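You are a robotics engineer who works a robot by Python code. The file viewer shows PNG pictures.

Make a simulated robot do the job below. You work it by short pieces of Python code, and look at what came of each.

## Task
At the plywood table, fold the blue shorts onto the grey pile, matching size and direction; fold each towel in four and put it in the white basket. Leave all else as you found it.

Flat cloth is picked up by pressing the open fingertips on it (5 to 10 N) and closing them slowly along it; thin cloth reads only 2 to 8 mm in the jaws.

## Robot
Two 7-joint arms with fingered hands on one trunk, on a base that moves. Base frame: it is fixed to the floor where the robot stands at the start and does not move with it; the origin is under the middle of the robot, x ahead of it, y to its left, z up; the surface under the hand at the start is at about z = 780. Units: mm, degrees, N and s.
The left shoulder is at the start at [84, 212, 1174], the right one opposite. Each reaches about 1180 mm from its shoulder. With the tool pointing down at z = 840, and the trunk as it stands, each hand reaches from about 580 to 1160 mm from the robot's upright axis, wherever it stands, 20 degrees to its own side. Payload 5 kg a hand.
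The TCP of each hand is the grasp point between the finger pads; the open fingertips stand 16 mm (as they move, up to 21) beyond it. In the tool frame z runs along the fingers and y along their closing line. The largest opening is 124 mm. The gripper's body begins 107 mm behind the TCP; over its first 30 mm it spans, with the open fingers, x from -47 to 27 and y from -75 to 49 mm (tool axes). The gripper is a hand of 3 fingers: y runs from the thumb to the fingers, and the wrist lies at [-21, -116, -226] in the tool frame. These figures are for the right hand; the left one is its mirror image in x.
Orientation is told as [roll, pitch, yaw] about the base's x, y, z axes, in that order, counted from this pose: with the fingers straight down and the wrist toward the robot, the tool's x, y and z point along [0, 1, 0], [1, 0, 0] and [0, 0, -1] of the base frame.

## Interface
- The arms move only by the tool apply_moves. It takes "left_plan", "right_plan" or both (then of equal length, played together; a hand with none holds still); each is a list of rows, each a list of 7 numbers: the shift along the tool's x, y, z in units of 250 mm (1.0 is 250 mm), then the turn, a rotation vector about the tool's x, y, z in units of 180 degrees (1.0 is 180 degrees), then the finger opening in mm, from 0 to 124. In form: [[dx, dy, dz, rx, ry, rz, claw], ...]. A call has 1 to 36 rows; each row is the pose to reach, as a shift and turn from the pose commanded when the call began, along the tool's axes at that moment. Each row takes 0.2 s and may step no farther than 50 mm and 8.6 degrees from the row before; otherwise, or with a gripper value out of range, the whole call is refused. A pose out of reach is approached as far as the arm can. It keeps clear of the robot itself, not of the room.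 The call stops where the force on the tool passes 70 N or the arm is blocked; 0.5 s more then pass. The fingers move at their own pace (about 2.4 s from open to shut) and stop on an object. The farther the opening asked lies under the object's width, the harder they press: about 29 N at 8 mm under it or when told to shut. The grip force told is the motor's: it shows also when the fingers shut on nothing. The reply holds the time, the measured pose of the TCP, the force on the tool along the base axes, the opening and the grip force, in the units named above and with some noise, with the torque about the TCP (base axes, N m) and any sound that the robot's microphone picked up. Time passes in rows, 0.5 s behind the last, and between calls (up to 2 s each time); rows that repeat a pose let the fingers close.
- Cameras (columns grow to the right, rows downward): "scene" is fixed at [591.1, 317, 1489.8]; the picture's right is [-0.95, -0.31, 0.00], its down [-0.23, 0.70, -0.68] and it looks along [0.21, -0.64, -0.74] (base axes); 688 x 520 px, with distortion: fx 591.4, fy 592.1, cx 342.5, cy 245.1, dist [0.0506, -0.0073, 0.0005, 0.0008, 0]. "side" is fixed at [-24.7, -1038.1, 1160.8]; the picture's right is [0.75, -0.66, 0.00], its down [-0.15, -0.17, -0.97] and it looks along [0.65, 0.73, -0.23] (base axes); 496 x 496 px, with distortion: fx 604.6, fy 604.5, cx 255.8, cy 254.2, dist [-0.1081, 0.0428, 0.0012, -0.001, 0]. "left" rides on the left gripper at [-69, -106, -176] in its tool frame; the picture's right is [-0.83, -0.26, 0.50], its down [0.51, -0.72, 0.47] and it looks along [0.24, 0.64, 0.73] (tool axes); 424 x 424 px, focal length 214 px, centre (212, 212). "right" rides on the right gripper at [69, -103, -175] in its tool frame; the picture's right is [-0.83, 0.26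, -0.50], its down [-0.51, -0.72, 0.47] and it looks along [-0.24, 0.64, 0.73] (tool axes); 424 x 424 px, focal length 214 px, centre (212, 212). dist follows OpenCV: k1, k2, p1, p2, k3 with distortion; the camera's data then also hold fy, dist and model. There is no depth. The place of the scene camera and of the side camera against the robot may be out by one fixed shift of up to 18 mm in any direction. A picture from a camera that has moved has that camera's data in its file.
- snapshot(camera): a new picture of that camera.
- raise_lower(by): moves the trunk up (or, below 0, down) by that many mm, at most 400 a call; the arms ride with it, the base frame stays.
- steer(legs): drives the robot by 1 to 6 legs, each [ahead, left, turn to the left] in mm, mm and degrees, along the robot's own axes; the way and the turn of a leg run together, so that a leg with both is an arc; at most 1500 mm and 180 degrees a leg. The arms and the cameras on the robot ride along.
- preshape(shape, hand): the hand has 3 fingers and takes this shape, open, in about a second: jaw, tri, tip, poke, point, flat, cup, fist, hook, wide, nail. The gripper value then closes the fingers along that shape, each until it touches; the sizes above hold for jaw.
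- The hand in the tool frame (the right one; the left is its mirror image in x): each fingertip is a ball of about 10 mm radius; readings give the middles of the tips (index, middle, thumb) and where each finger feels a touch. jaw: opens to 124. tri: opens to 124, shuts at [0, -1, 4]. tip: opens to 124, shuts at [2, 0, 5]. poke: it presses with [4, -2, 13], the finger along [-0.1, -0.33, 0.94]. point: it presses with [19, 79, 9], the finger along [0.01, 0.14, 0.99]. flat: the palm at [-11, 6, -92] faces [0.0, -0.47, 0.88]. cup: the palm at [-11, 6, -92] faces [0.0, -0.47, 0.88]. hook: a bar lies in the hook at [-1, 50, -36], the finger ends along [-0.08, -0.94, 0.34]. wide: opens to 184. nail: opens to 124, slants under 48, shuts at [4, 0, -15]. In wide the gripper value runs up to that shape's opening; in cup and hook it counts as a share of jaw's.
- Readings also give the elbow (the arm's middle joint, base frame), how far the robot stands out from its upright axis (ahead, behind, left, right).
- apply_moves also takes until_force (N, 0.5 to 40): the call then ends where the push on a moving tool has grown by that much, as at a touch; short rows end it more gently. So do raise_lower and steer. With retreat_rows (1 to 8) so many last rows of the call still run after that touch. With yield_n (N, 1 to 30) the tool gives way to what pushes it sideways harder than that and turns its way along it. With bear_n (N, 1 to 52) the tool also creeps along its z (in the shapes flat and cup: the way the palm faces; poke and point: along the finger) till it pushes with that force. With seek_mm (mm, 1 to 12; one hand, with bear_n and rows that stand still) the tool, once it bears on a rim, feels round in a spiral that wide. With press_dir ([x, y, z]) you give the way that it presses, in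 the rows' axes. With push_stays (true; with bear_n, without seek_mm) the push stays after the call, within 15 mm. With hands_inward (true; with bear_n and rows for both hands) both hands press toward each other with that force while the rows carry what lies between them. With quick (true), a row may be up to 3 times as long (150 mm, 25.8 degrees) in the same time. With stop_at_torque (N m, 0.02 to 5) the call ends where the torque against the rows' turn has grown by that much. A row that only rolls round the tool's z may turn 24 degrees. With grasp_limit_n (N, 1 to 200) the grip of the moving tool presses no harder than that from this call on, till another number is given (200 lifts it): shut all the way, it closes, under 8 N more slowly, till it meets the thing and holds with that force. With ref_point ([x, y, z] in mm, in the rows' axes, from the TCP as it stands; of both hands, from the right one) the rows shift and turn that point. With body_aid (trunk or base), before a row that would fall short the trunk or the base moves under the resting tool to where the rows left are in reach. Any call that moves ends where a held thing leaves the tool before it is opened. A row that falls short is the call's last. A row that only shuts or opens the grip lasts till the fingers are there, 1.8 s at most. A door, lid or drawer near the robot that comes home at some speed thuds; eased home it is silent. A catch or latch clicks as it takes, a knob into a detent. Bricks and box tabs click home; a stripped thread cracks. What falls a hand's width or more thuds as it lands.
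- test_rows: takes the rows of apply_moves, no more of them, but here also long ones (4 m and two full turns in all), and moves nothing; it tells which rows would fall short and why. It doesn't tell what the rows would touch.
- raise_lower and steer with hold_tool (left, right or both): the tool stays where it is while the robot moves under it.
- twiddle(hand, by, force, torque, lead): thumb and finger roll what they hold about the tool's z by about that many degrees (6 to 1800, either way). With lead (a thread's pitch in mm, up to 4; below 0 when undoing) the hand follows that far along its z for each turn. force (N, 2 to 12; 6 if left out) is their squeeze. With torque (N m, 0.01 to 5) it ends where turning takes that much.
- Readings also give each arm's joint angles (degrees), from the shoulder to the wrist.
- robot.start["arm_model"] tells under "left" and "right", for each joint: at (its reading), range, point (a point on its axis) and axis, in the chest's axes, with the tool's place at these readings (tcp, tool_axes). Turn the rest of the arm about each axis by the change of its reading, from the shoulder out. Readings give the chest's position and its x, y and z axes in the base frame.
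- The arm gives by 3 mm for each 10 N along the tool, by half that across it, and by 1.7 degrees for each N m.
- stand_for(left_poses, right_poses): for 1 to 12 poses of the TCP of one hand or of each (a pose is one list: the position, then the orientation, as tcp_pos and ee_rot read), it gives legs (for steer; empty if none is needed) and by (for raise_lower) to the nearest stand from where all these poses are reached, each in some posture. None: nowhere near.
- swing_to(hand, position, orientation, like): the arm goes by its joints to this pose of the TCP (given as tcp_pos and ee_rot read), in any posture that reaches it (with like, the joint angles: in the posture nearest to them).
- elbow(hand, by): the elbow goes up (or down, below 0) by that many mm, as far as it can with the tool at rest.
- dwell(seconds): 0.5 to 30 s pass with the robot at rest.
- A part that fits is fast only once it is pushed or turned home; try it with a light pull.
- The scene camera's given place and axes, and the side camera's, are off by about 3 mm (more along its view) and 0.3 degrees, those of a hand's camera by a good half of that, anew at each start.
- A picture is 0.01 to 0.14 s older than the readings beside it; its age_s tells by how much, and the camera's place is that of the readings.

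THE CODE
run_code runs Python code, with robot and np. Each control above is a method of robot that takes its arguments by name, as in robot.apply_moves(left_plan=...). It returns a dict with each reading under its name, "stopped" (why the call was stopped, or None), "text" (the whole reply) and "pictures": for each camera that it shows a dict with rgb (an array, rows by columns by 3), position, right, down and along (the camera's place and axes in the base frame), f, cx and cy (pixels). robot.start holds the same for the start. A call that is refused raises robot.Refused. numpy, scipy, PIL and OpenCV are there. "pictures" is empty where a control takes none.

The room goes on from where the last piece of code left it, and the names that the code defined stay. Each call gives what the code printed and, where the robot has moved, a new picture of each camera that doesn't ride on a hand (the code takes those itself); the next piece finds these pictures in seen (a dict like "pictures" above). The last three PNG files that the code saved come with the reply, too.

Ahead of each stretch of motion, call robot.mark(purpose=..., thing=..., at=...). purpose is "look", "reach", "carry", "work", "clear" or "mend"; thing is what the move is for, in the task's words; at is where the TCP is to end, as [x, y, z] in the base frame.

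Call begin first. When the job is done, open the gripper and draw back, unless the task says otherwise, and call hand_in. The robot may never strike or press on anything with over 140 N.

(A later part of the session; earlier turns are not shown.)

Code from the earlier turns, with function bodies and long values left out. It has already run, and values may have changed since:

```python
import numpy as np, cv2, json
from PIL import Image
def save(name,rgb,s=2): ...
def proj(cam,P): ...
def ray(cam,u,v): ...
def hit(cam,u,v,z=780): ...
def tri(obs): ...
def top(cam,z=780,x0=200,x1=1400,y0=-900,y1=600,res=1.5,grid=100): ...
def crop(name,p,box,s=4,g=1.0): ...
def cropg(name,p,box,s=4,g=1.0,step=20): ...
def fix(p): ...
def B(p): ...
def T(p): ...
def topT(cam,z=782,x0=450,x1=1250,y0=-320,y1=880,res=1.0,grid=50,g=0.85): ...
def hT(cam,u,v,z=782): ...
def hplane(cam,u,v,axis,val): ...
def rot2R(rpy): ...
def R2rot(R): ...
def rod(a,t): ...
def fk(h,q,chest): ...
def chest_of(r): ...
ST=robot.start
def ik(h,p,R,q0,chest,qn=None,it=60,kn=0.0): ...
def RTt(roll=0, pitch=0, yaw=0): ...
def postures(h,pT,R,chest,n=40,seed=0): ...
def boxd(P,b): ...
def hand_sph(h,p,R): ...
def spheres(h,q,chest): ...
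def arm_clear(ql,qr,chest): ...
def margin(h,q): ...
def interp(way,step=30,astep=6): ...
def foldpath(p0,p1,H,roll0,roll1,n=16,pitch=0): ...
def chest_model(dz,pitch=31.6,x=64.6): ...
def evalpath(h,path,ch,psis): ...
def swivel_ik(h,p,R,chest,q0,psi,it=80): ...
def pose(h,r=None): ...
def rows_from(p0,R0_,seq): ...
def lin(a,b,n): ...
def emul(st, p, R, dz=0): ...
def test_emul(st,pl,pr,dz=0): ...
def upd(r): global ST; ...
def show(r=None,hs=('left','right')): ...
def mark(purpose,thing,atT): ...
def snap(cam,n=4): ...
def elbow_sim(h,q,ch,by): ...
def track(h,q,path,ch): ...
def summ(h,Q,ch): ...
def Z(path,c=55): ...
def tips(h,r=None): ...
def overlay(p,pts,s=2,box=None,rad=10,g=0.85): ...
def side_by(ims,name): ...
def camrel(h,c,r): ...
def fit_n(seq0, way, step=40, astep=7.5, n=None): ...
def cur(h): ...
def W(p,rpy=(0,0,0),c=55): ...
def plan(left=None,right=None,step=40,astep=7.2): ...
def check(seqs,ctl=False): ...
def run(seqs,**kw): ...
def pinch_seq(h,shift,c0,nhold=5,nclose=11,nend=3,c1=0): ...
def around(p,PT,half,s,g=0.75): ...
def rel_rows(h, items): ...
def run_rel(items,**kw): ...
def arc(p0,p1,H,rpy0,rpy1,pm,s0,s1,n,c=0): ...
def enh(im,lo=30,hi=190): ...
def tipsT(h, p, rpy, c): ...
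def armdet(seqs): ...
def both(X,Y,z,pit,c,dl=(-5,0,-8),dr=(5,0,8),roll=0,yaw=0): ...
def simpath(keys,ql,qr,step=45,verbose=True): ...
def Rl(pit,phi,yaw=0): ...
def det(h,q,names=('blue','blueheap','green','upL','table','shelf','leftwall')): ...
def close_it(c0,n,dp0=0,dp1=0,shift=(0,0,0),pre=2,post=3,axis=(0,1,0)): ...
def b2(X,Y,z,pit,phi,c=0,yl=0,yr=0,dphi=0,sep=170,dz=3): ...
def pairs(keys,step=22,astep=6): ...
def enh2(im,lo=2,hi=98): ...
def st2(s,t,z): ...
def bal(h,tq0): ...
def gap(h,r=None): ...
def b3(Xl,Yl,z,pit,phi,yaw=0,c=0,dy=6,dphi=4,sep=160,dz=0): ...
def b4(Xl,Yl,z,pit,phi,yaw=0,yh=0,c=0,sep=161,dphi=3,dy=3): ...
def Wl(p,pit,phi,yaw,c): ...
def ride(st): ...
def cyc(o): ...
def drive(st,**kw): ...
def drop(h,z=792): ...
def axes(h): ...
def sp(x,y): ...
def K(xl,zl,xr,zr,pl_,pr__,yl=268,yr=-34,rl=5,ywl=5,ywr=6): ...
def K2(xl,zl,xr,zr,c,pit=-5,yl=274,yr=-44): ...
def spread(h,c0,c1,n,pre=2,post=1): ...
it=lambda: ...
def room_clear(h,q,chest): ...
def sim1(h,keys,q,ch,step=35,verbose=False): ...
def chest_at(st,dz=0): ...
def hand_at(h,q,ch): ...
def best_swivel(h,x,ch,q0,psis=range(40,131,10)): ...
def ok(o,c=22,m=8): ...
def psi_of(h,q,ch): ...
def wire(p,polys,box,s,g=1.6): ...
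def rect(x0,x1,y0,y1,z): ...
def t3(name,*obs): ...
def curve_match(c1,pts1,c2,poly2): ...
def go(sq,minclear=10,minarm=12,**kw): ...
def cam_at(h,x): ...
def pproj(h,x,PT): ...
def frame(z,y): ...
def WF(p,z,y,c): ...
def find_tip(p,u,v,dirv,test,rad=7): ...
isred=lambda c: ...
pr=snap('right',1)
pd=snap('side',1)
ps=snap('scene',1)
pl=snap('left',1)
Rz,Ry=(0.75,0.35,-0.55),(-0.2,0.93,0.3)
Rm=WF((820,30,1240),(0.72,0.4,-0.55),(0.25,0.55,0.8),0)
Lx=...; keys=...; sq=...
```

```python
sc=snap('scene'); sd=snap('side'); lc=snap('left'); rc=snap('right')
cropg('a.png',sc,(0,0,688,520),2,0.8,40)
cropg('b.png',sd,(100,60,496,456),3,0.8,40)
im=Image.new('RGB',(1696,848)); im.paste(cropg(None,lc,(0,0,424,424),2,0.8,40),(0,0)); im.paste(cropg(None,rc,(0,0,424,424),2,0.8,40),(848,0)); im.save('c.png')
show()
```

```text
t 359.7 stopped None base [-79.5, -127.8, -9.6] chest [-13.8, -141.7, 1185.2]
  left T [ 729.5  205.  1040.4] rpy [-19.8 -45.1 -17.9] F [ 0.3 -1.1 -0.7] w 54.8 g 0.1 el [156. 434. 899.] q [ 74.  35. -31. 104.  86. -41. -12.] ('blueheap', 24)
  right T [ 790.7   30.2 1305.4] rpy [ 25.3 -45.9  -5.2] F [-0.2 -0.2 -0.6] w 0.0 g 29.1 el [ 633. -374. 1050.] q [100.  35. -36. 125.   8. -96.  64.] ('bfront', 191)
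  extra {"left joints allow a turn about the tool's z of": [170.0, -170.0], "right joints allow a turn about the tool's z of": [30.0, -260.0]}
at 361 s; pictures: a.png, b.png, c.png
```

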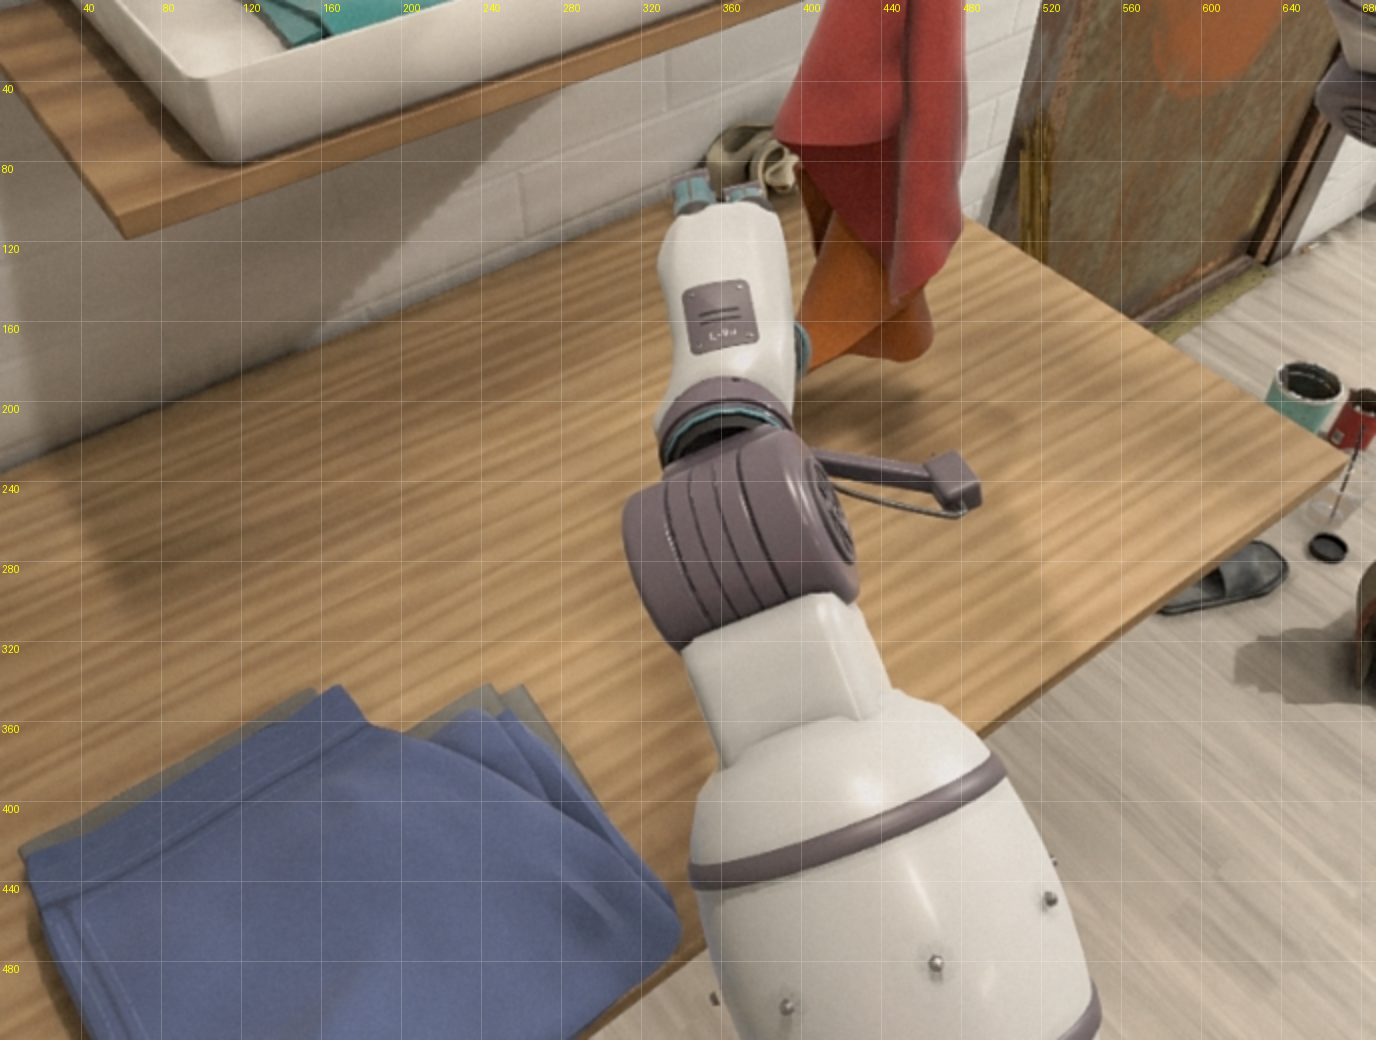

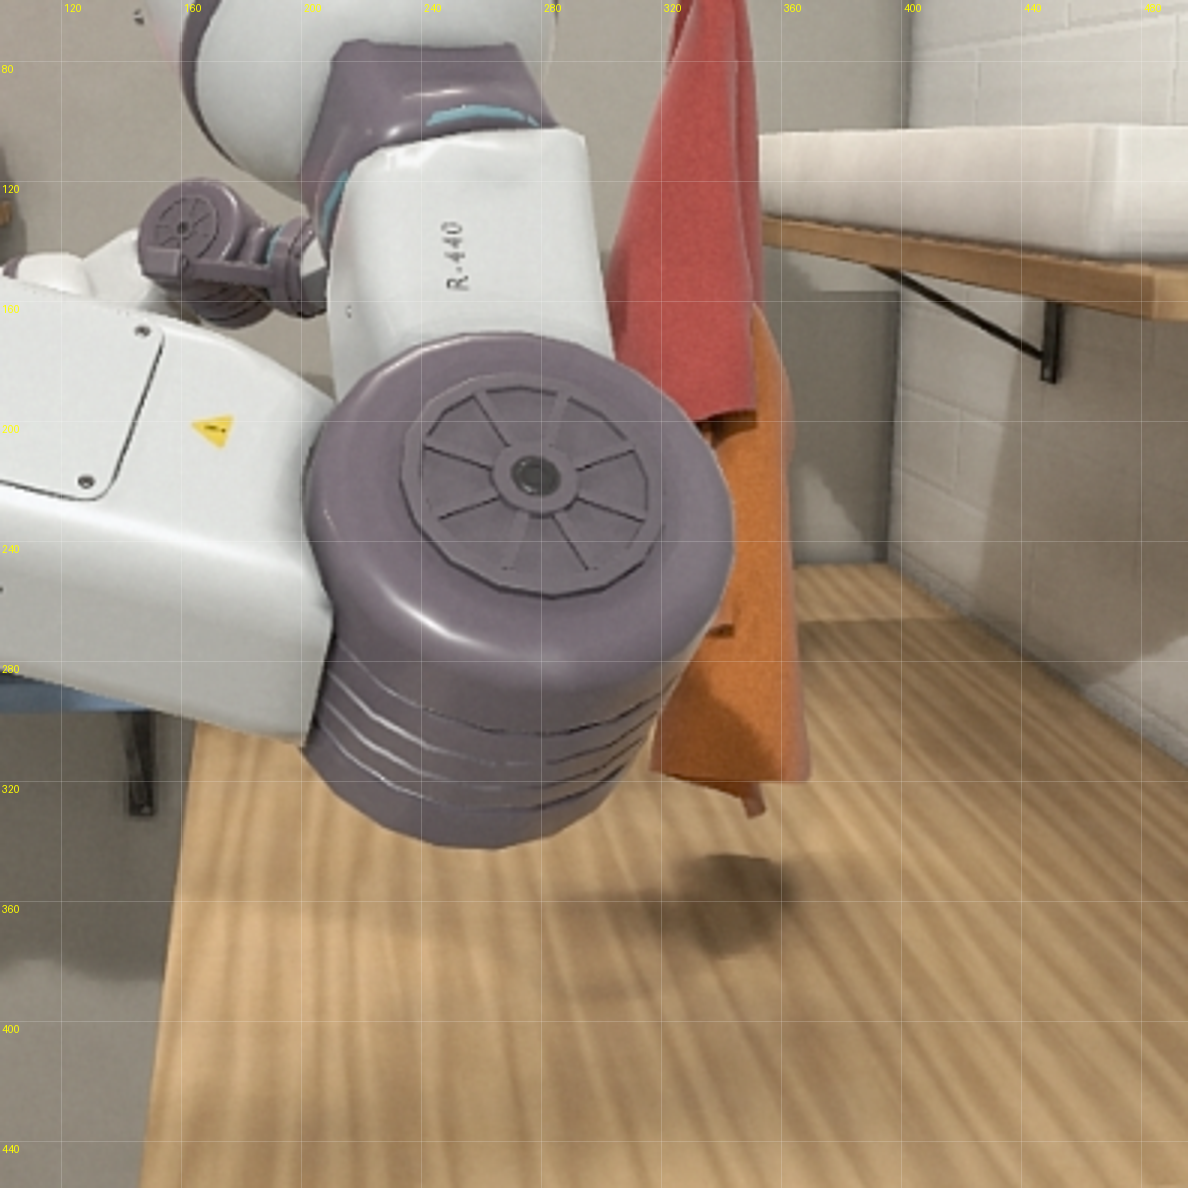

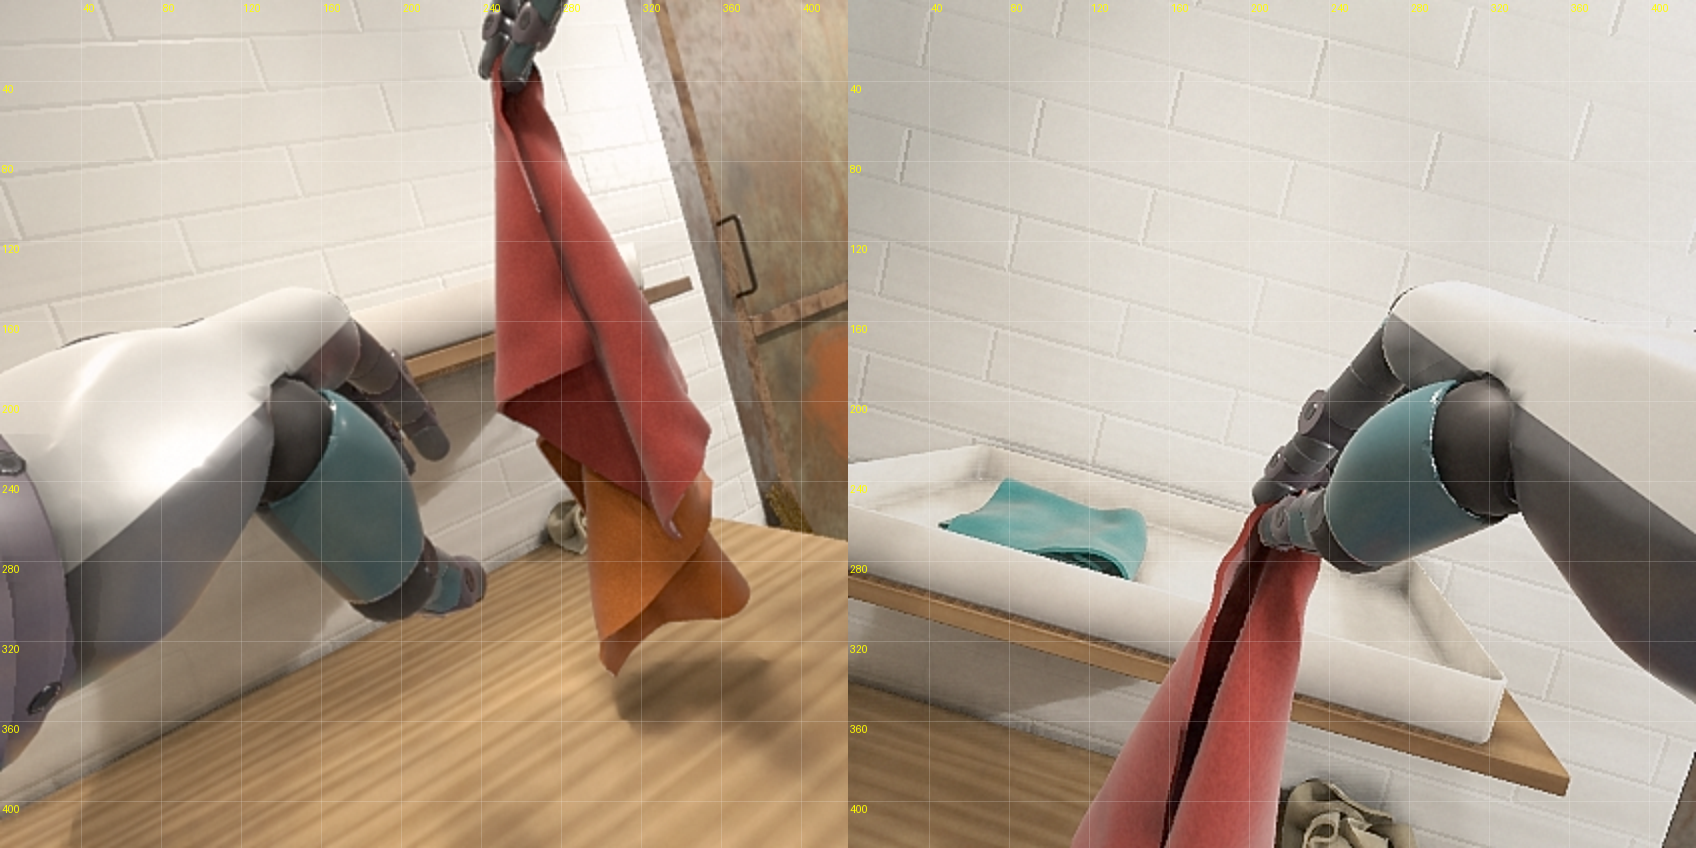

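```python
sq=plan(right=[WF((820,30,1240),(0.72,0.4,-0.55),(0.25,0.55,0.8),0),WF((770,25,1195),(0.75,0.35,-0.55),(-0.2,0.93,0.3),0)],step=22,astep=6)
mark('work','red towel',(770,25,1195))
r=go(sq)
robot.dwell(seconds=1.0)
sc=snap('scene'); sd=snap('side'); lc=snap('left'); rc=snap('right')
cropg('a.png',sc,(280,0,560,280),4,0.8,20)
cropg('b.png',sd,(200,60,460,400),3,0.8,20)
im=Image.new('RGB',(1696,848)); im.paste(cropg(None,lc,(0,0,424,424),2,0.8,40),(0,0)); im.paste(cropg(None,rc,(0,0,424,424),2,0.8,40),(848,0)); im.save('c.png')
print(gap('right'))
```

```text
right 19 err 0 margin 18 ('bfront', 136) at 9 end q [110.  62. -59. 123.  60. -43. -17.] el [ 574. -574. 1144.]
arms 167
t 365.0 stopped None base [-79.5, -127.8, -9.7] chest [-13.5, -142.0, 1185.2]
  right T [ 770.1   24.7 1195. ] rpy [-54.4 -17.9 102.3] F [ 0.3 -0.3 -0.5] w 0.0 g 29.1 el [ 574. -574. 1144.] q [110.  62. -59. 124.  59. -44. -16.] ('bfront', 161)
  extra {"right joints allow a turn about the tool's z of": [180.0, -200.0]}
[13.1 13. ]
at 366 s; pictures: scene, side, a.png, b.png, c.png
```

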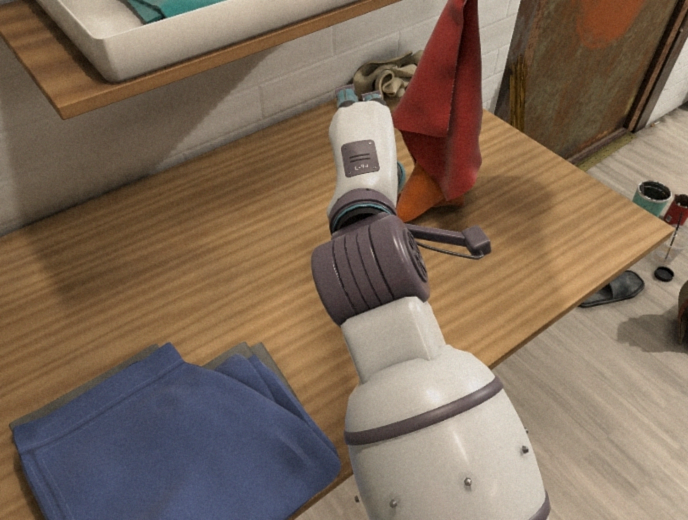

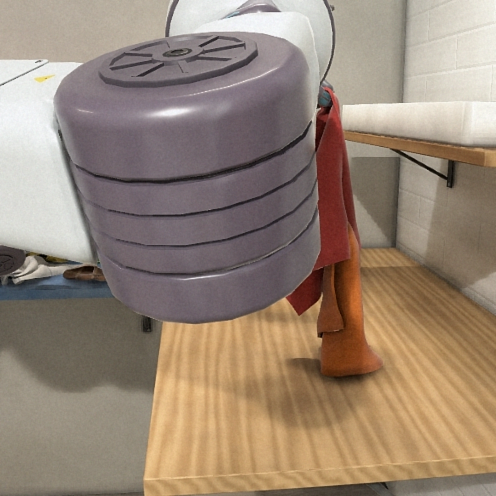

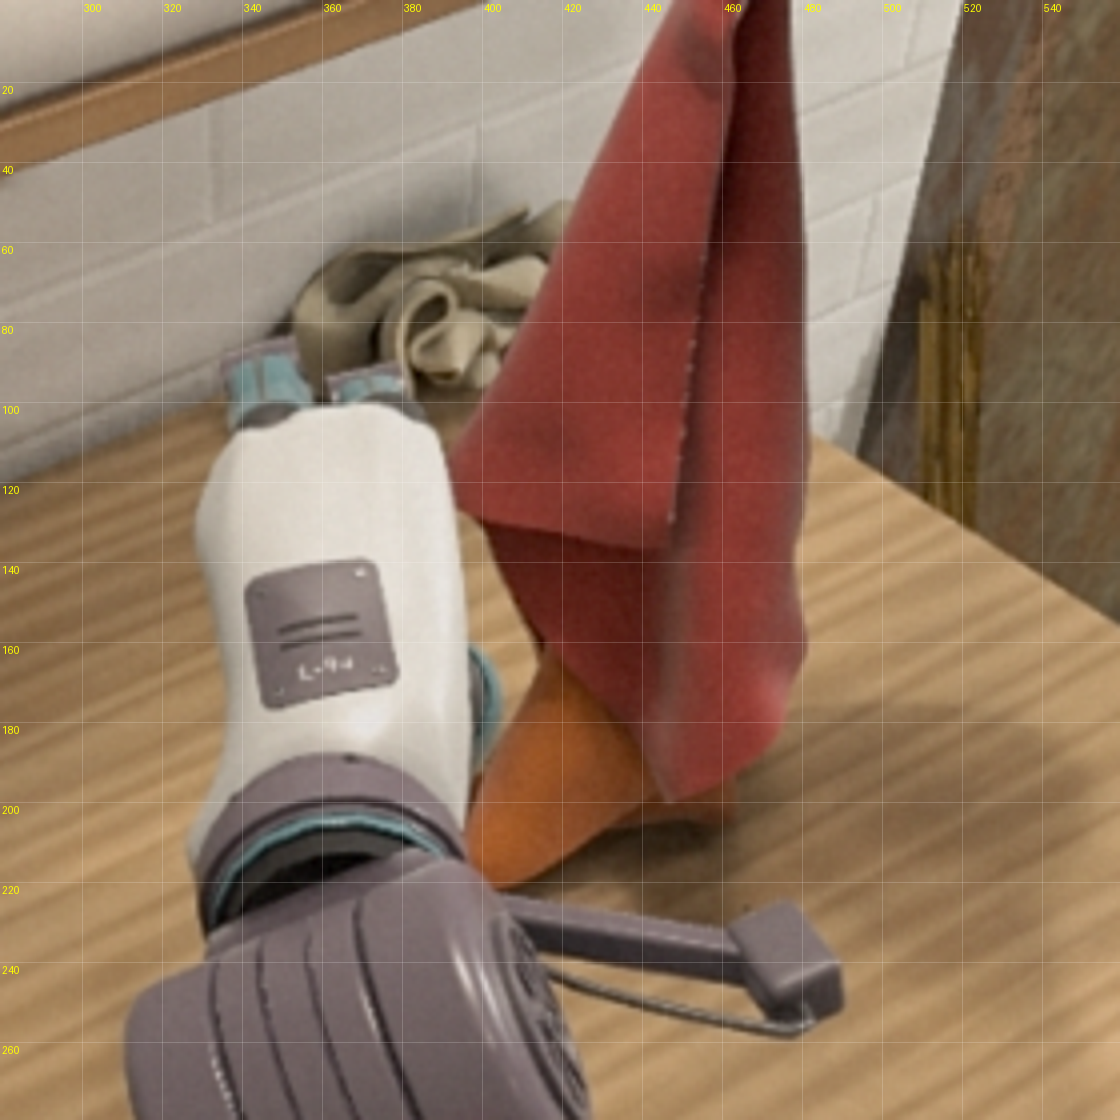

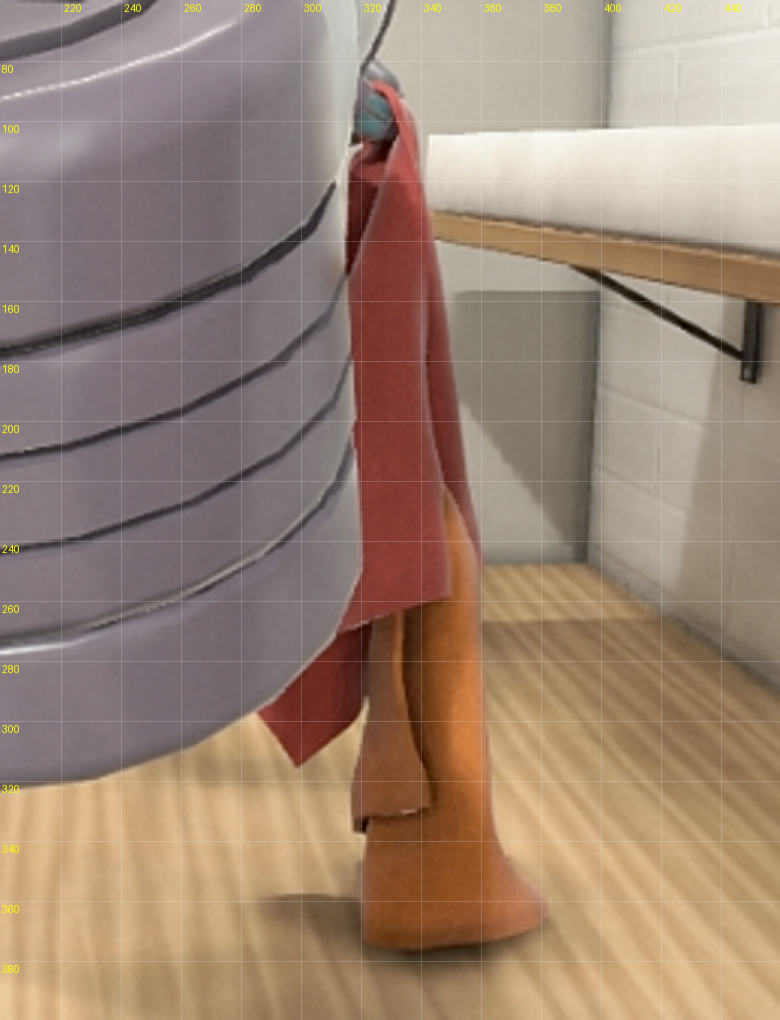

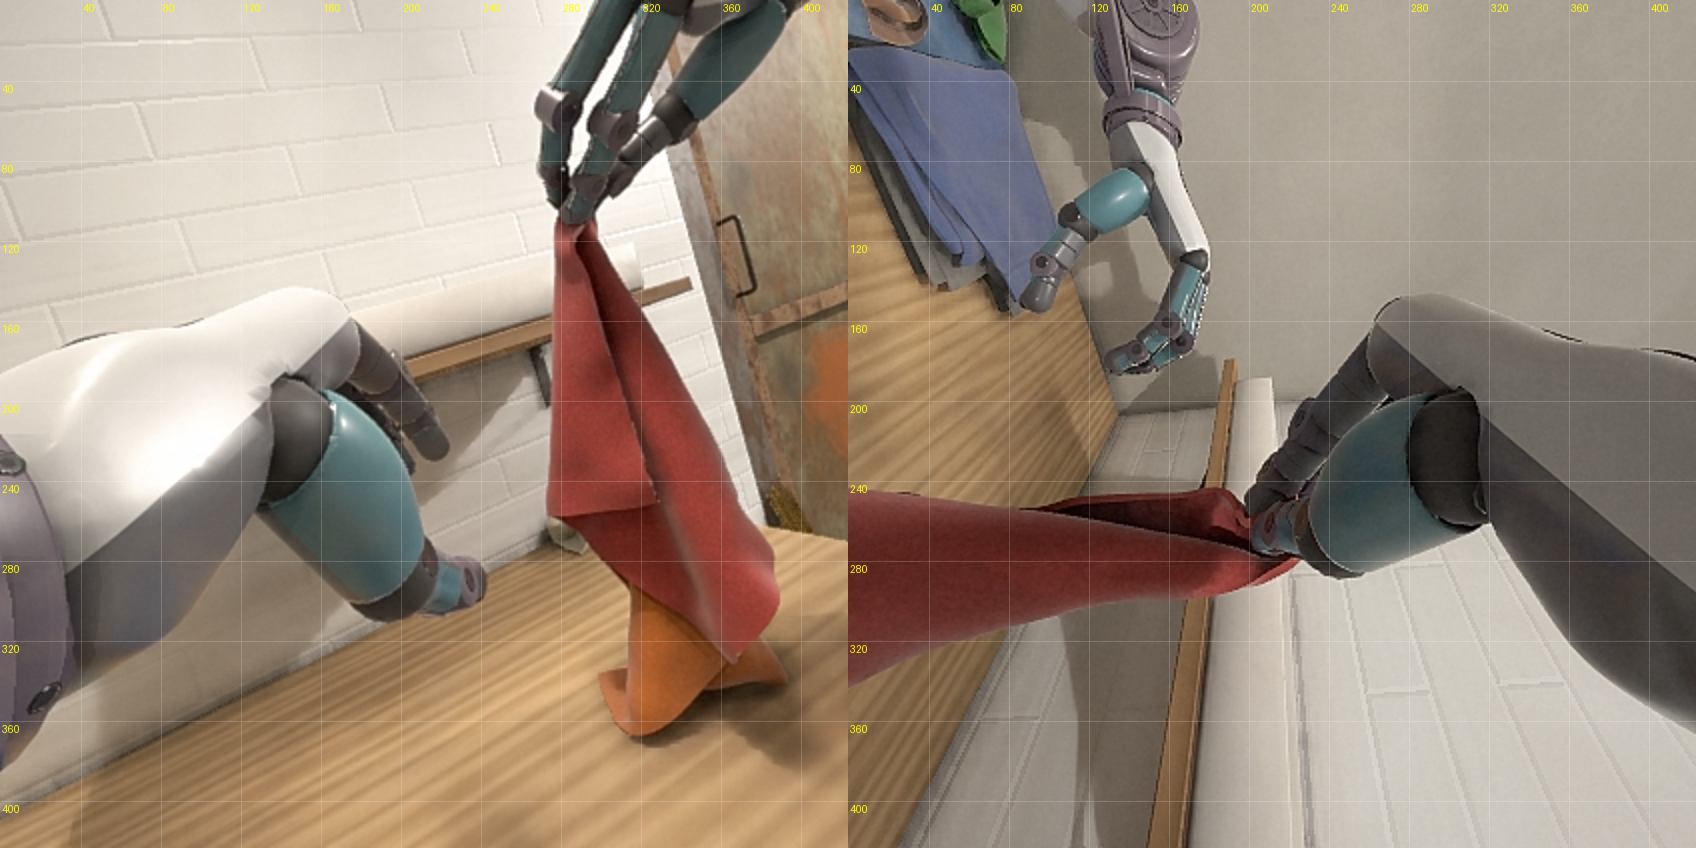

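```python
sc=snap('scene',6); lc=snap('left',6); sd=snap('side')
cropg('a.png',sc,(380,60,500,220),7,0.7,10)
cropg('b.png',lc,(255,180,405,345),7,0.7,10)
Rd=t3('Rd',(sc,446,136),(lc,327.5,250))
F1=t3('fold',(sc,393,125),(lc,273,257))
Rb=t3('Rb',(sc,448,200),(lc,367,331))
```

```text
Rd [779.  27. 958.] [[np.float64(2.4), np.float64(-0.4)], [np.float64(-2.4), np.float64(1.0)]]
fold [855.  71. 953.] [[np.float64(-0.1), np.float64(0.1)], [np.float64(0.1), np.float64(-0.1)]]
Rb [812. -44. 764.] [[np.float64(1.6), np.float64(-0.5)], [np.float64(-1.5), np.float64(0.8)]]
at 366 s; pictures: a.png, b.png
```

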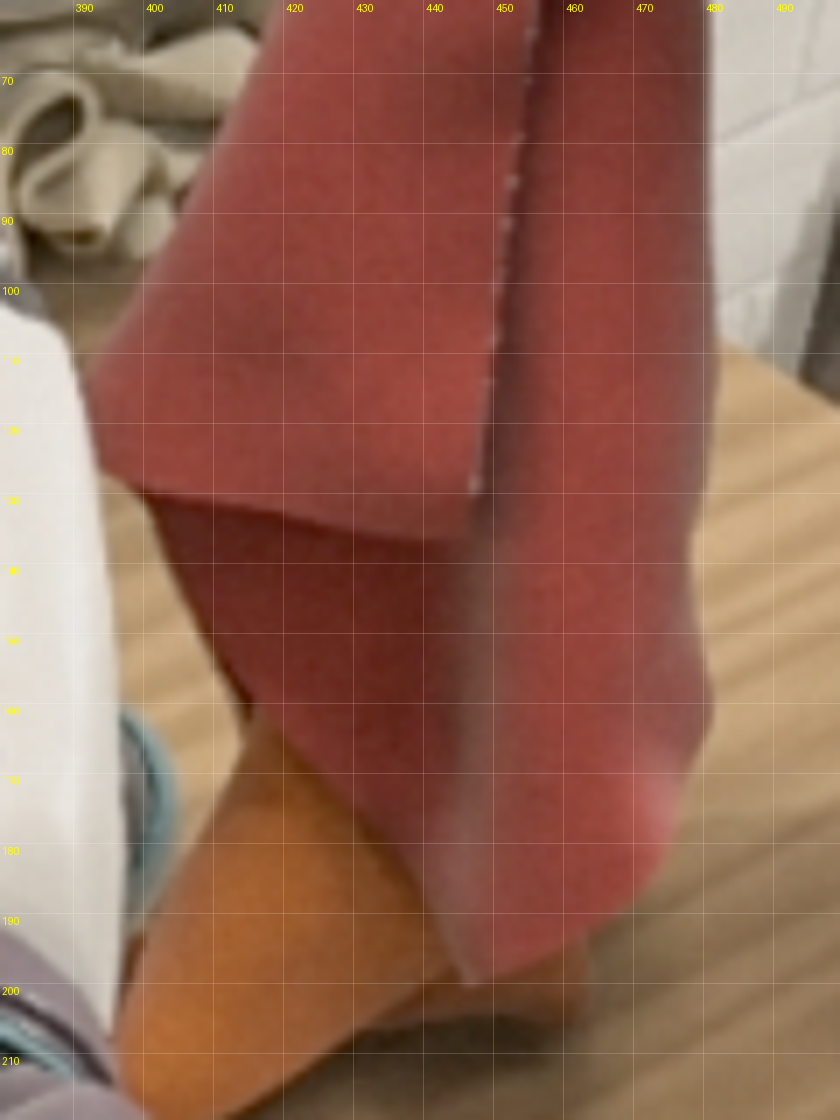

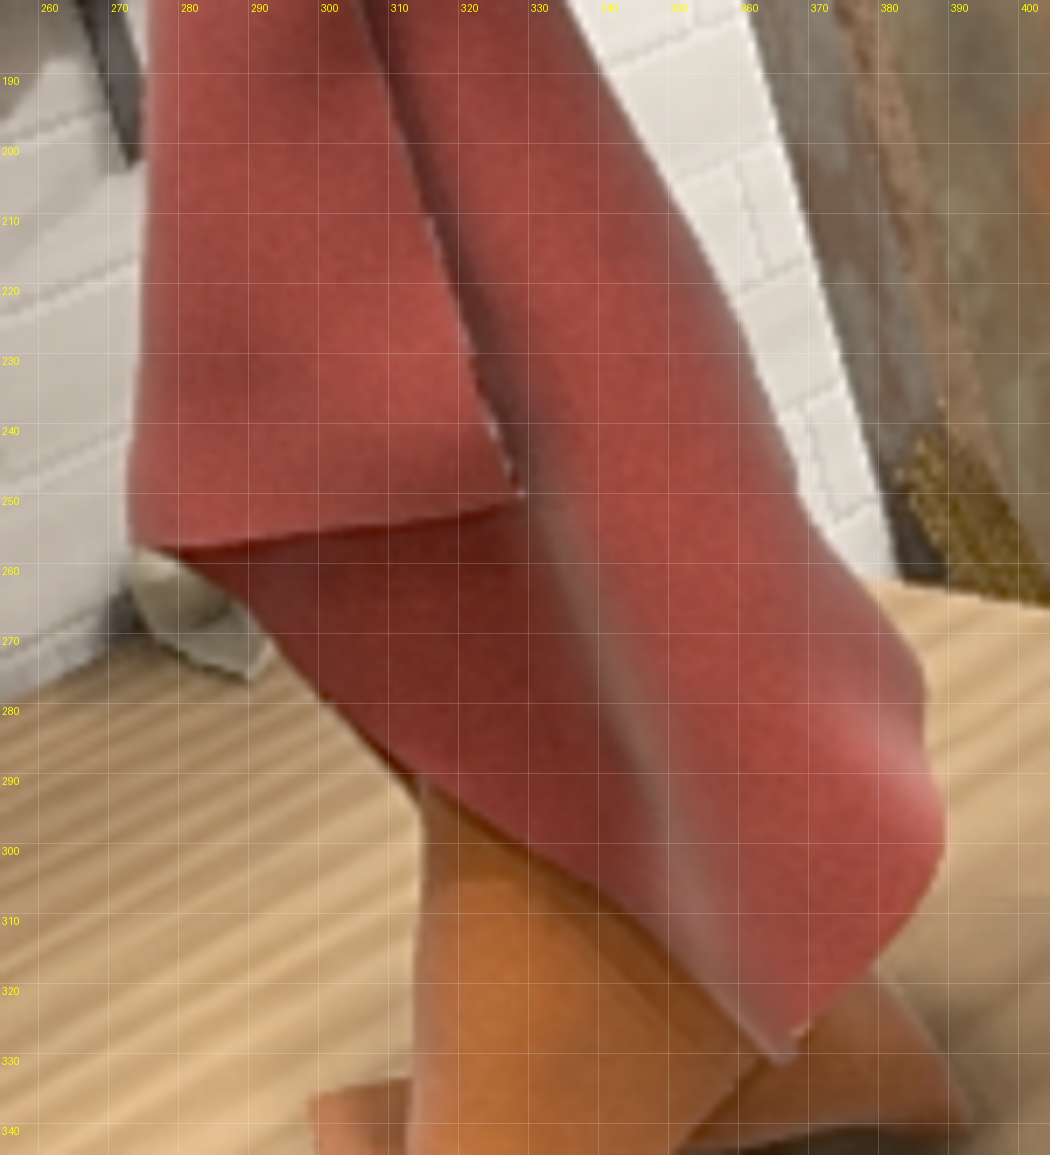

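```python
for n,c in (('sc',sc),('lc',lc),('sd',sd),('rc',rc)): print(n,T(c['position']).round())
Rb=t3('Rb',(sc,446.5,200),(lc,366.5,331.5),(sd,298.5,315))
Rb2=t3('Rb',(lc,366.5,331.5),(sd,298.5,315))
Rb3=t3('Rb',(sc,446.5,200),(sd,298.5,315))
print(T(ray(sc,446,136)),T(ray(lc,329,251)))
for z in (945,950,955,960,965): print(z,hplane(sc,446,136,2,z).round(),hplane(lc,329,251,2,z).round(),'fold',hplane(sc,393,126,2,z).round(),hplane(lc,273,257,2,z).round())
cropg('a.png',sd,(270,200,390,390),6,0.7,10)
rc=snap('right',6); cropg('b.png',rc,(0,200,240,360),5,0.6,20)
# check calibration of left cam vs right tips
print('tips in lc',proj(lc,tips('right')).round(1))
cropg('c.png',lc,(255,60,345,150),8,0.7,10)
```

```text
sc [ 300.  588. 1502.]
lc [ 528.  267. 1096.]
sd [ 573. -875. 1173.]
rc [ 617. -124. 1201.]
Rb [746.  35. 850.] [[np.float64(3.3), np.float64(2.7)], [np.float64(-6.1), np.float64(-3.5)], [np.float64(-0.1), np.float64(0.5)]]
Rb [743.  33. 849.] [[np.float64(-2.8), np.float64(-2.5)], [np.float64(-1.8), np.float64(1.5)]]
Rb [749.  38. 852.] [[np.float64(0.9), np.float64(1.5)], [np.float64(1.5), np.float64(-1.0)]]
[ 0.5 -0.6 -0.6] [ 0.7 -0.7 -0.4]
945 [792.  16. 945.] [797.   1. 945.] fold [861.  64. 945.] [873.  60. 945.]
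950 [788.  22. 950.] [789.  10. 950.] fold [856.  69. 950.] [861.  67. 950.]
955 [783.  27. 955.] [780.  19. 955.] fold [851.  74. 955.] [850.  73. 955.]
960 [779.  32. 960.] [771.  27. 960.] fold [846.  79. 960.] [839.  80. 960.]
965 [774.  37. 965.] [762.  36. 965.] fold [841.  83. 965.] [827.  87. 965.]
tips in lc [[285.4  99.6]
 [278.1  90.9]
 [289.   97.7]]
at 366 s; pictures: a.png, b.png, c.png
```

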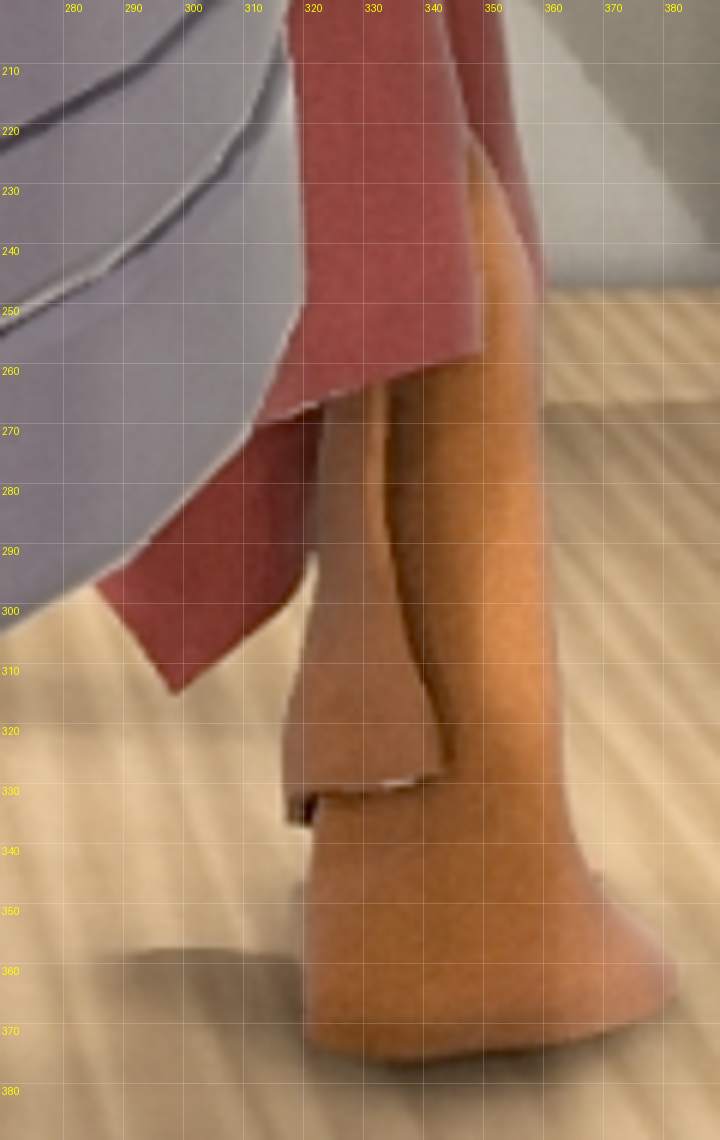

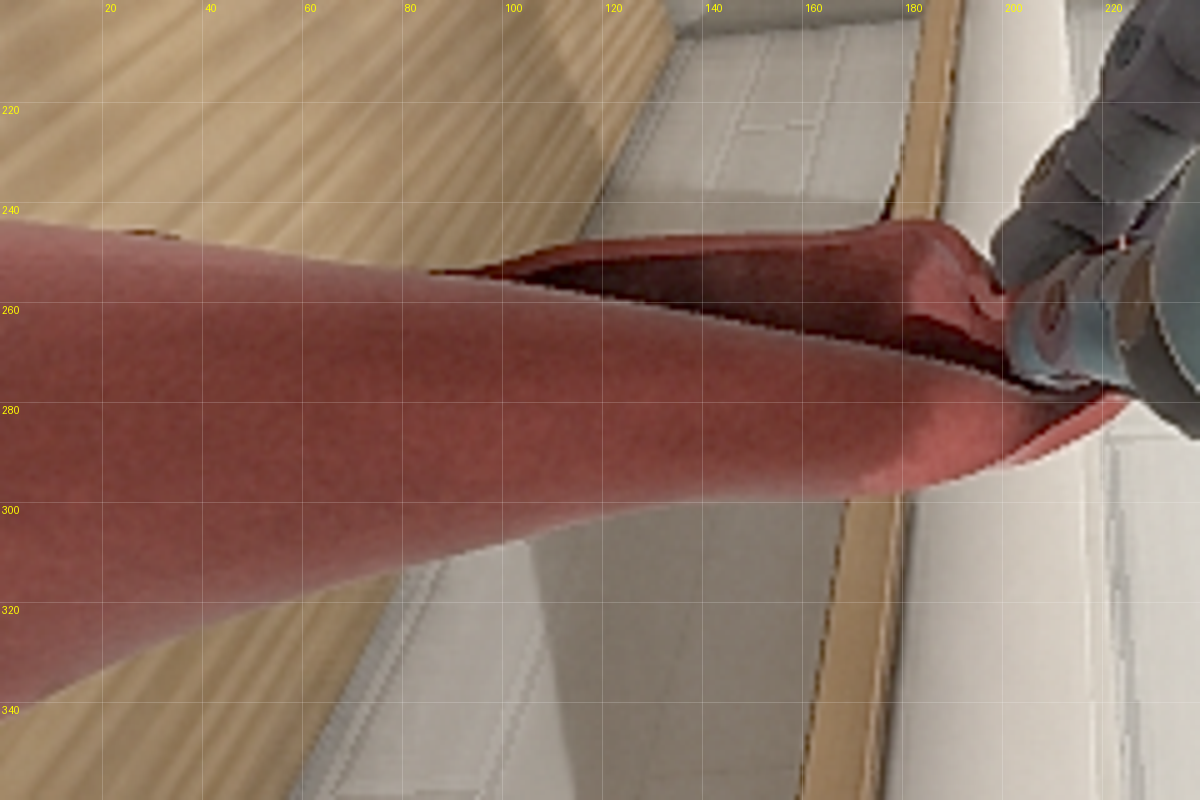

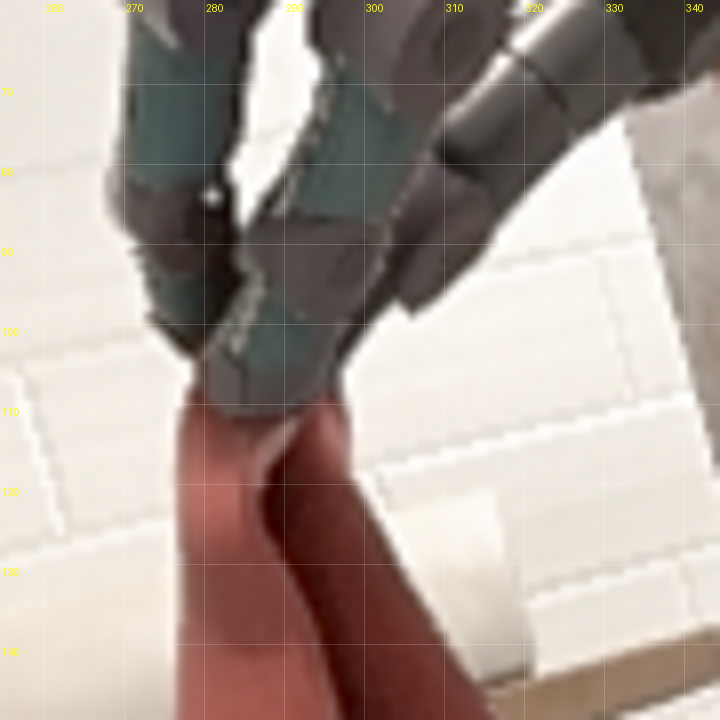

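```python
ch=chest_of(ST); ql=ST['left_joint angles']; qr=np.array(ST['right_joint angles'])
for z,y in [((0.88,-0.15,-0.4),(0.17,0.98,0)),((0.85,-0.3,-0.35),(0.35,0.92,0.1)),((0.9,-0.2,-0.25),(0.25,0.95,0.1)),((0.85,-0.3,-0.35),(0.42,0.85,0.3))]:
    keys=[cur('left'),WF((745,130,945),z,y,55),WF((770,90,925),z,y,55),WF((775,35,925),z,y,55),WF((785,30,970),z,y,55)]
    Q=sim1('left',keys,ql,ch,verbose=True); print('   arms',min(arm_clear(q,qr,ch) for q in Q))
```

```text
left 0 margin 1 ('blueheap', 20) at 1 end q [ 47. -22. -30. 110. -45. -68.  97.] el [211. -40. 762.] [0, 11, 13, 15, 17]
      [ 730.  205. 1040.] el [156. 433. 898.] ('blueheap', 24) [ 74.  35. -31. 104.  86. -41. -13.]
      [745. 130. 945.] el [177. -49. 748.] ('table', 114) [ 42. -22. -18. 117. -35. -62.  84.]
      [770.  90. 925.] el [178. -51. 749.] ('table', 93) [ 42. -22. -22. 112. -40. -60.  91.]
      [775.  35. 925.] el [177. -56. 750.] ('table', 91) [ 42. -22. -28. 110. -46. -62.  98.]
      [785.  30. 970.] el [211. -40. 762.] ('table', 102) [ 47. -22. -30. 110. -45. -68.  97.]
   arms 69
  left 0 margin 1 ('blueheap', 20) at 1 end q [ 43. -22. -24. 113. -30. -56.  81.] el [188. -48. 753.] [0, 10, 12, 14, 16]
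      [ 730.  205. 1040.] el [156. 433. 898.] ('blueheap', 24) [ 74.  35. -31. 104.  86. -41. -13.]
      [745. 130. 945.] el [163. -37. 739.] ('table', 109) [ 40. -20. -12. 118. -16. -53.  67.]
      [770.  90. 925.] el [162. -55. 744.] ('table', 88) [ 40. -22. -16. 114. -22. -49.  71.]
      [775.  35. 925.] el [156. -62. 744.] ('table', 87) [ 39. -22. -22. 112. -30. -50.  79.]
      [785.  30. 970.] el [188. -48. 753.] ('table', 104) [ 43. -22. -24. 113. -30. -56.  81.]
   arms 96
  left 0 margin 1 ('blueheap', 20) at 1 end q [ 41. -22. -27. 111. -44. -50.  95.] el [173. -57. 749.] [0, 11, 13, 15, 17]
      [ 730.  205. 1040.] el [156. 433. 898.] ('blueheap', 24) [ 74.  35. -31. 104.  86. -41. -13.]
      [745. 130. 945.] el [145. -62. 740.] ('table', 100) [ 37. -22. -14. 117. -28. -44.  78.]
      [770.  90. 925.] el [146. -64. 741.] ('table', 78) [ 37. -22. -19. 112. -36. -42.  87.]
      [775.  35. 925.] el [142. -70. 741.] ('table', 76) [ 37. -22. -25. 110. -45. -44.  96.]
      [785.  30. 970.] el [173. -57. 749.] ('table', 93) [ 41. -22. -27. 111. -44. -50.  95.]
   arms 99
  left 0 margin 1 ('blueheap', 20) at 1 end q [ 41. -22. -22. 113. -26. -45.  66.] el [173. -54. 748.] [0, 8, 10, 12, 14]
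      [ 730.  205. 1040.] el [156. 433. 898.] ('blueheap', 24) [ 74.  35. -31. 104.  86. -41. -13.]
      [745. 130. 945.] el [146. -15. 728.] ('table', 102) [ 39. -17. -12. 118. -10. -45.  56.]
      [770.  90. 925.] el [150. -50. 738.] ('table', 80) [ 38. -21. -14. 113. -15. -40.  57.]
      [775.  35. 925.] el [143. -67. 741.] ('table', 80) [ 37. -22. -20. 112. -24. -39.  64.]
      [785.  30. 970.] el [173. -54. 748.] ('table', 96) [ 41. -22. -22. 113. -26. -45.  66.]
   arms 113
at 366 s; pictures: none, as the robot has not moved
```

```python
for j in robot.start['arm_model']['left']['joints'] if 'joints' in robot.start['arm_model']['left'] else []: print(j.get('range'))
for z,y in [((0.8,-0.35,-0.48),(0.6,0.65,0.5)),((0.78,-0.3,-0.55),(0.55,0.75,0.35)),((0.85,-0.2,-0.5),(0.45,0.7,0.5)),((0.75,-0.3,-0.6),(0.4,0.9,0.05))]:
    keys=[cur('left'),WF((745,130,945),z,y,55),WF((770,90,925),z,y,55),WF((775,35,925),z,y,55),WF((785,30,970),z,y,55)]
    Q=sim1('left',keys,ql,ch,verbose=True); print('   arms',min(arm_clear(q,qr,ch) for q in Q))
```

```text
  left 0 margin 10 ('blueheap', 20) at 1 end q [ 46. -13. -23. 114. -10. -47.  48.] el [183.  27. 736.] [0, 6, 8, 10, 12]
      [ 730.  205. 1040.] el [156. 433. 898.] ('blueheap', 24) [ 74.  35. -31. 104.  86. -41. -13.]
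      [745. 130. 945.] el [138. 119. 719.] ('table', 104) [ 45.  -1. -18. 118.   2. -46.  48.]
      [770.  90. 925.] el [148.  81. 720.] ('table', 80) [ 45.  -6. -20. 113.  -3. -42.  48.]
      [775.  35. 925.] el [151.  30. 723.] ('table', 78) [ 43. -11. -23. 113. -10. -42.  49.]
      [785.  30. 970.] el [183.  27. 736.] ('table', 95) [ 46. -13. -23. 114. -10. -47.  48.]
   arms 128
  left 0 margin 9 ('blueheap', 20) at 1 end q [ 49. -14. -27. 114. -21. -60.  61.] el [205.  27. 746.] [0, 7, 9, 11, 13]
      [ 730.  205. 1040.] el [156. 433. 898.] ('blueheap', 24) [ 74.  35. -31. 104.  86. -41. -13.]
      [745. 130. 945.] el [161. 106. 725.] ('table', 114) [ 47.  -4. -20. 119.  -9. -59.  59.]
      [770.  90. 925.] el [169.  73. 727.] ('table', 91) [ 47.  -7. -23. 114. -14. -55.  61.]
      [775.  35. 925.] el [172.  30. 730.] ('table', 89) [ 45. -12. -27. 113. -21. -55.  63.]
      [785.  30. 970.] el [205.  27. 746.] ('table', 101) [ 49. -14. -27. 114. -21. -60.  61.]
   arms 95
  left 0 margin 1 ('blueheap', 19) at 1 end q [ 42. -22. -23. 113. -27. -45.  50.] el [179. -51. 750.] [0, 7, 9, 11, 13]
      [ 730.  205. 1040.] el [156. 433. 898.] ('blueheap', 24) [ 74.  35. -31. 104.  86. -41. -13.]
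      [745. 130. 945.] el [144.  38. 720.] ('table', 104) [ 42. -10. -17. 118. -14. -46.  49.]
      [770.  90. 925.] el [151.   1. 727.] ('table', 82) [ 41. -15. -19. 114. -20. -42.  50.]
      [775.  35. 925.] el [148. -49. 737.] ('table', 82) [ 38. -20. -22. 112. -27. -40.  51.]
      [785.  30. 970.] el [179. -51. 750.] ('table', 100) [ 42. -22. -23. 113. -27. -45.  50.]
   arms 110
  left 0 margin 8 ('blueheap', 20) at 1 end q [ 55. -15. -29. 112. -26. -80.  81.] el [248.  35. 768.] [0, 10, 12, 14, 16]
      [ 730.  205. 1040.] el [156. 433. 898.] ('blueheap', 24) [ 74.  35. -31. 104.  86. -41. -13.]
      [745. 130. 945.] el [205.  98. 744.] ('table', 117) [ 52.  -6. -22. 118. -16. -78.  77.]
      [770.  90. 925.] el [210.  74. 745.] ('table', 98) [ 52.  -9. -26. 114. -20. -75.  80.]
      [775.  35. 925.] el [214.  41. 749.] ('table', 96) [ 51. -13. -30. 112. -26. -76.  83.]
      [785.  30. 970.] el [248.  35. 768.] ('table', 110) [ 55. -15. -29. 112. -26. -80.  81.]
   arms 68
at 366 s; pictures: none, as the robot has not moved
```

```python
zL,yL=(0.8,-0.27,-0.53),(0.38,0.92,0.1)
RR=cur('right')
def Rsh(p): return (B(np.array(p,float)),RR[1],0)
keys=[(cur('left'),RR),(WF((770,150,945),zL,yL,60),RR),(WF((798,105,922),zL,yL,60),RR),(WF((798,90,922),zL,yL,60),Rsh((770,110,1195))),(WF((790,100,975),zL,yL,60),Rsh((770,110,1195)))]
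QL,QR=simpath(keys,ql,qr)
print(QL[-1].round())
for q in QL[::3]: print(q.round(),T(fk('left',q,ch)[2][3]).round())
x=keys[3][0]; print('cam',T(x[0]+x[1]@np.array([-69,-106,-176])).round(),'thumb',T(x[0]+x[1]@np.array([0,-40,5])).round())
```

```text
L 0 margin 6 ('blueheap', 24) at 0 end q [ 53. -17. -20. 113. -24. -70.  74.] el [235.  23. 762.]
 R 0 margin 20 ('bfront', 162) at 0 end q [112.  51. -61. 119.  51. -48. -11.] el [ 618. -489. 1135.]
 arms 61 keys [0, 2, 4, 6, 8]
    [ 730.  205. 1040.] [156. 433. 898.] ('blueheap', 24) [ 574. -574. 1144.] ('bfront', 162) [110.  62. -59. 124.  59. -44. -16.]
    [770. 150. 945.] [206.  56. 744.] ('table', 102) [ 574. -574. 1144.] ('bfront', 162) [110.  62. -59. 124.  59. -44. -16.]
    [798. 105. 922.] [210.  27. 748.] ('table', 82) [ 574. -574. 1144.] ('bfront', 162) [110.  62. -59. 124.  59. -44. -16.]
    [798.  90. 922.] [209.  17. 749.] ('table', 82) [ 618. -489. 1135.] ('bfront', 162) [112.  51. -61. 119.  51. -48. -11.]
    [790. 100. 975.] [235.  23. 762.] ('table', 104) [ 618. -489. 1135.] ('bfront', 162) [112.  51. -61. 119.  51. -48. -11.]
[ 53. -17. -20. 113. -24. -70.  74.]
[ 74.  35. -31. 104.  86. -41. -13.] [156. 433. 898.]
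[ 50. -13. -19. 112. -21. -66.  74.] [208.  41. 746.]
[ 49. -16. -21. 109. -26. -64.  77.] [209.  17. 749.]
cam [ 649.   21. 1063.] thumb [787.  52. 915.]
at 366 s; pictures: none, as the robot has not moved
```

```python
sq=pairs([(WF((770,155,945),zL,yL,60),RR),(WF((796,112,920),zL,yL,60),RR),(WF((796,100,920),zL,yL,60),Rsh((768,115,1195)))],step=20,astep=6.5)
mark('reach','red towel',(796,100,920))
r=go(sq)
sc=snap('scene',6); sd=snap('side'); lc=snap('left',6); rc=snap('right')
cropg('a.png',sc,(340,20,560,280),4,0.7,20)
cropg('b.png',sd,(200,60,460,400),3,0.8,20)
im=Image.new('RGB',(1696,848)); im.paste(cropg(None,lc,(0,0,424,424),2,0.7,40),(0,0)); im.paste(cropg(None,rc,(0,0,424,424),2,0.7,40),(848,0)); im.save('c.png')
print(gap('right'),T(tips('left')).round())
```

```text
left 21 err 0 margin 8 ('blueheap', 21) at 0 end q [ 49. -15. -20. 110. -25. -64.  76.] el [207.  20. 747.]
right 21 err 0 margin 20 ('bfront', 162) at 0 end q [112.  50. -61. 119.  51. -49. -11.] el [ 620. -484. 1135.]
arms 105
t 370.8 stopped None base [-79.6, -127.9, -9.7] chest [-13.9, -142.2, 1185.4]
  left T [795.5  99.6 920.1] rpy [-57.8  -6.   67.5] F [0.5 1.  1.5] w 59.2 g 0.1 el [227. 260. 797.] q [ 66.  12. -46. 110. -15. -75. 110.] ('table', 93)
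  right T [ 767.2  114.4 1194.2] rpy [-54.5 -17.5 102.7] F [-0.2 -0.4 -0.5] w 0.0 g 29.2 el [ 620. -484. 1133.] q [111.  50. -61. 119.  51. -49. -12.] ('bfront', 164)
  extra {"left joints allow a turn about the tool's z of": [360.0, -90.0], "right joints allow a turn about the tool's z of": [130.0, -210.0]}
[13.1 13. ] [[819. 131. 929.]
 [808. 139. 909.]
 [783.  61. 913.]]
at 372 s; pictures: scene, side, a.png, b.png, c.png
```

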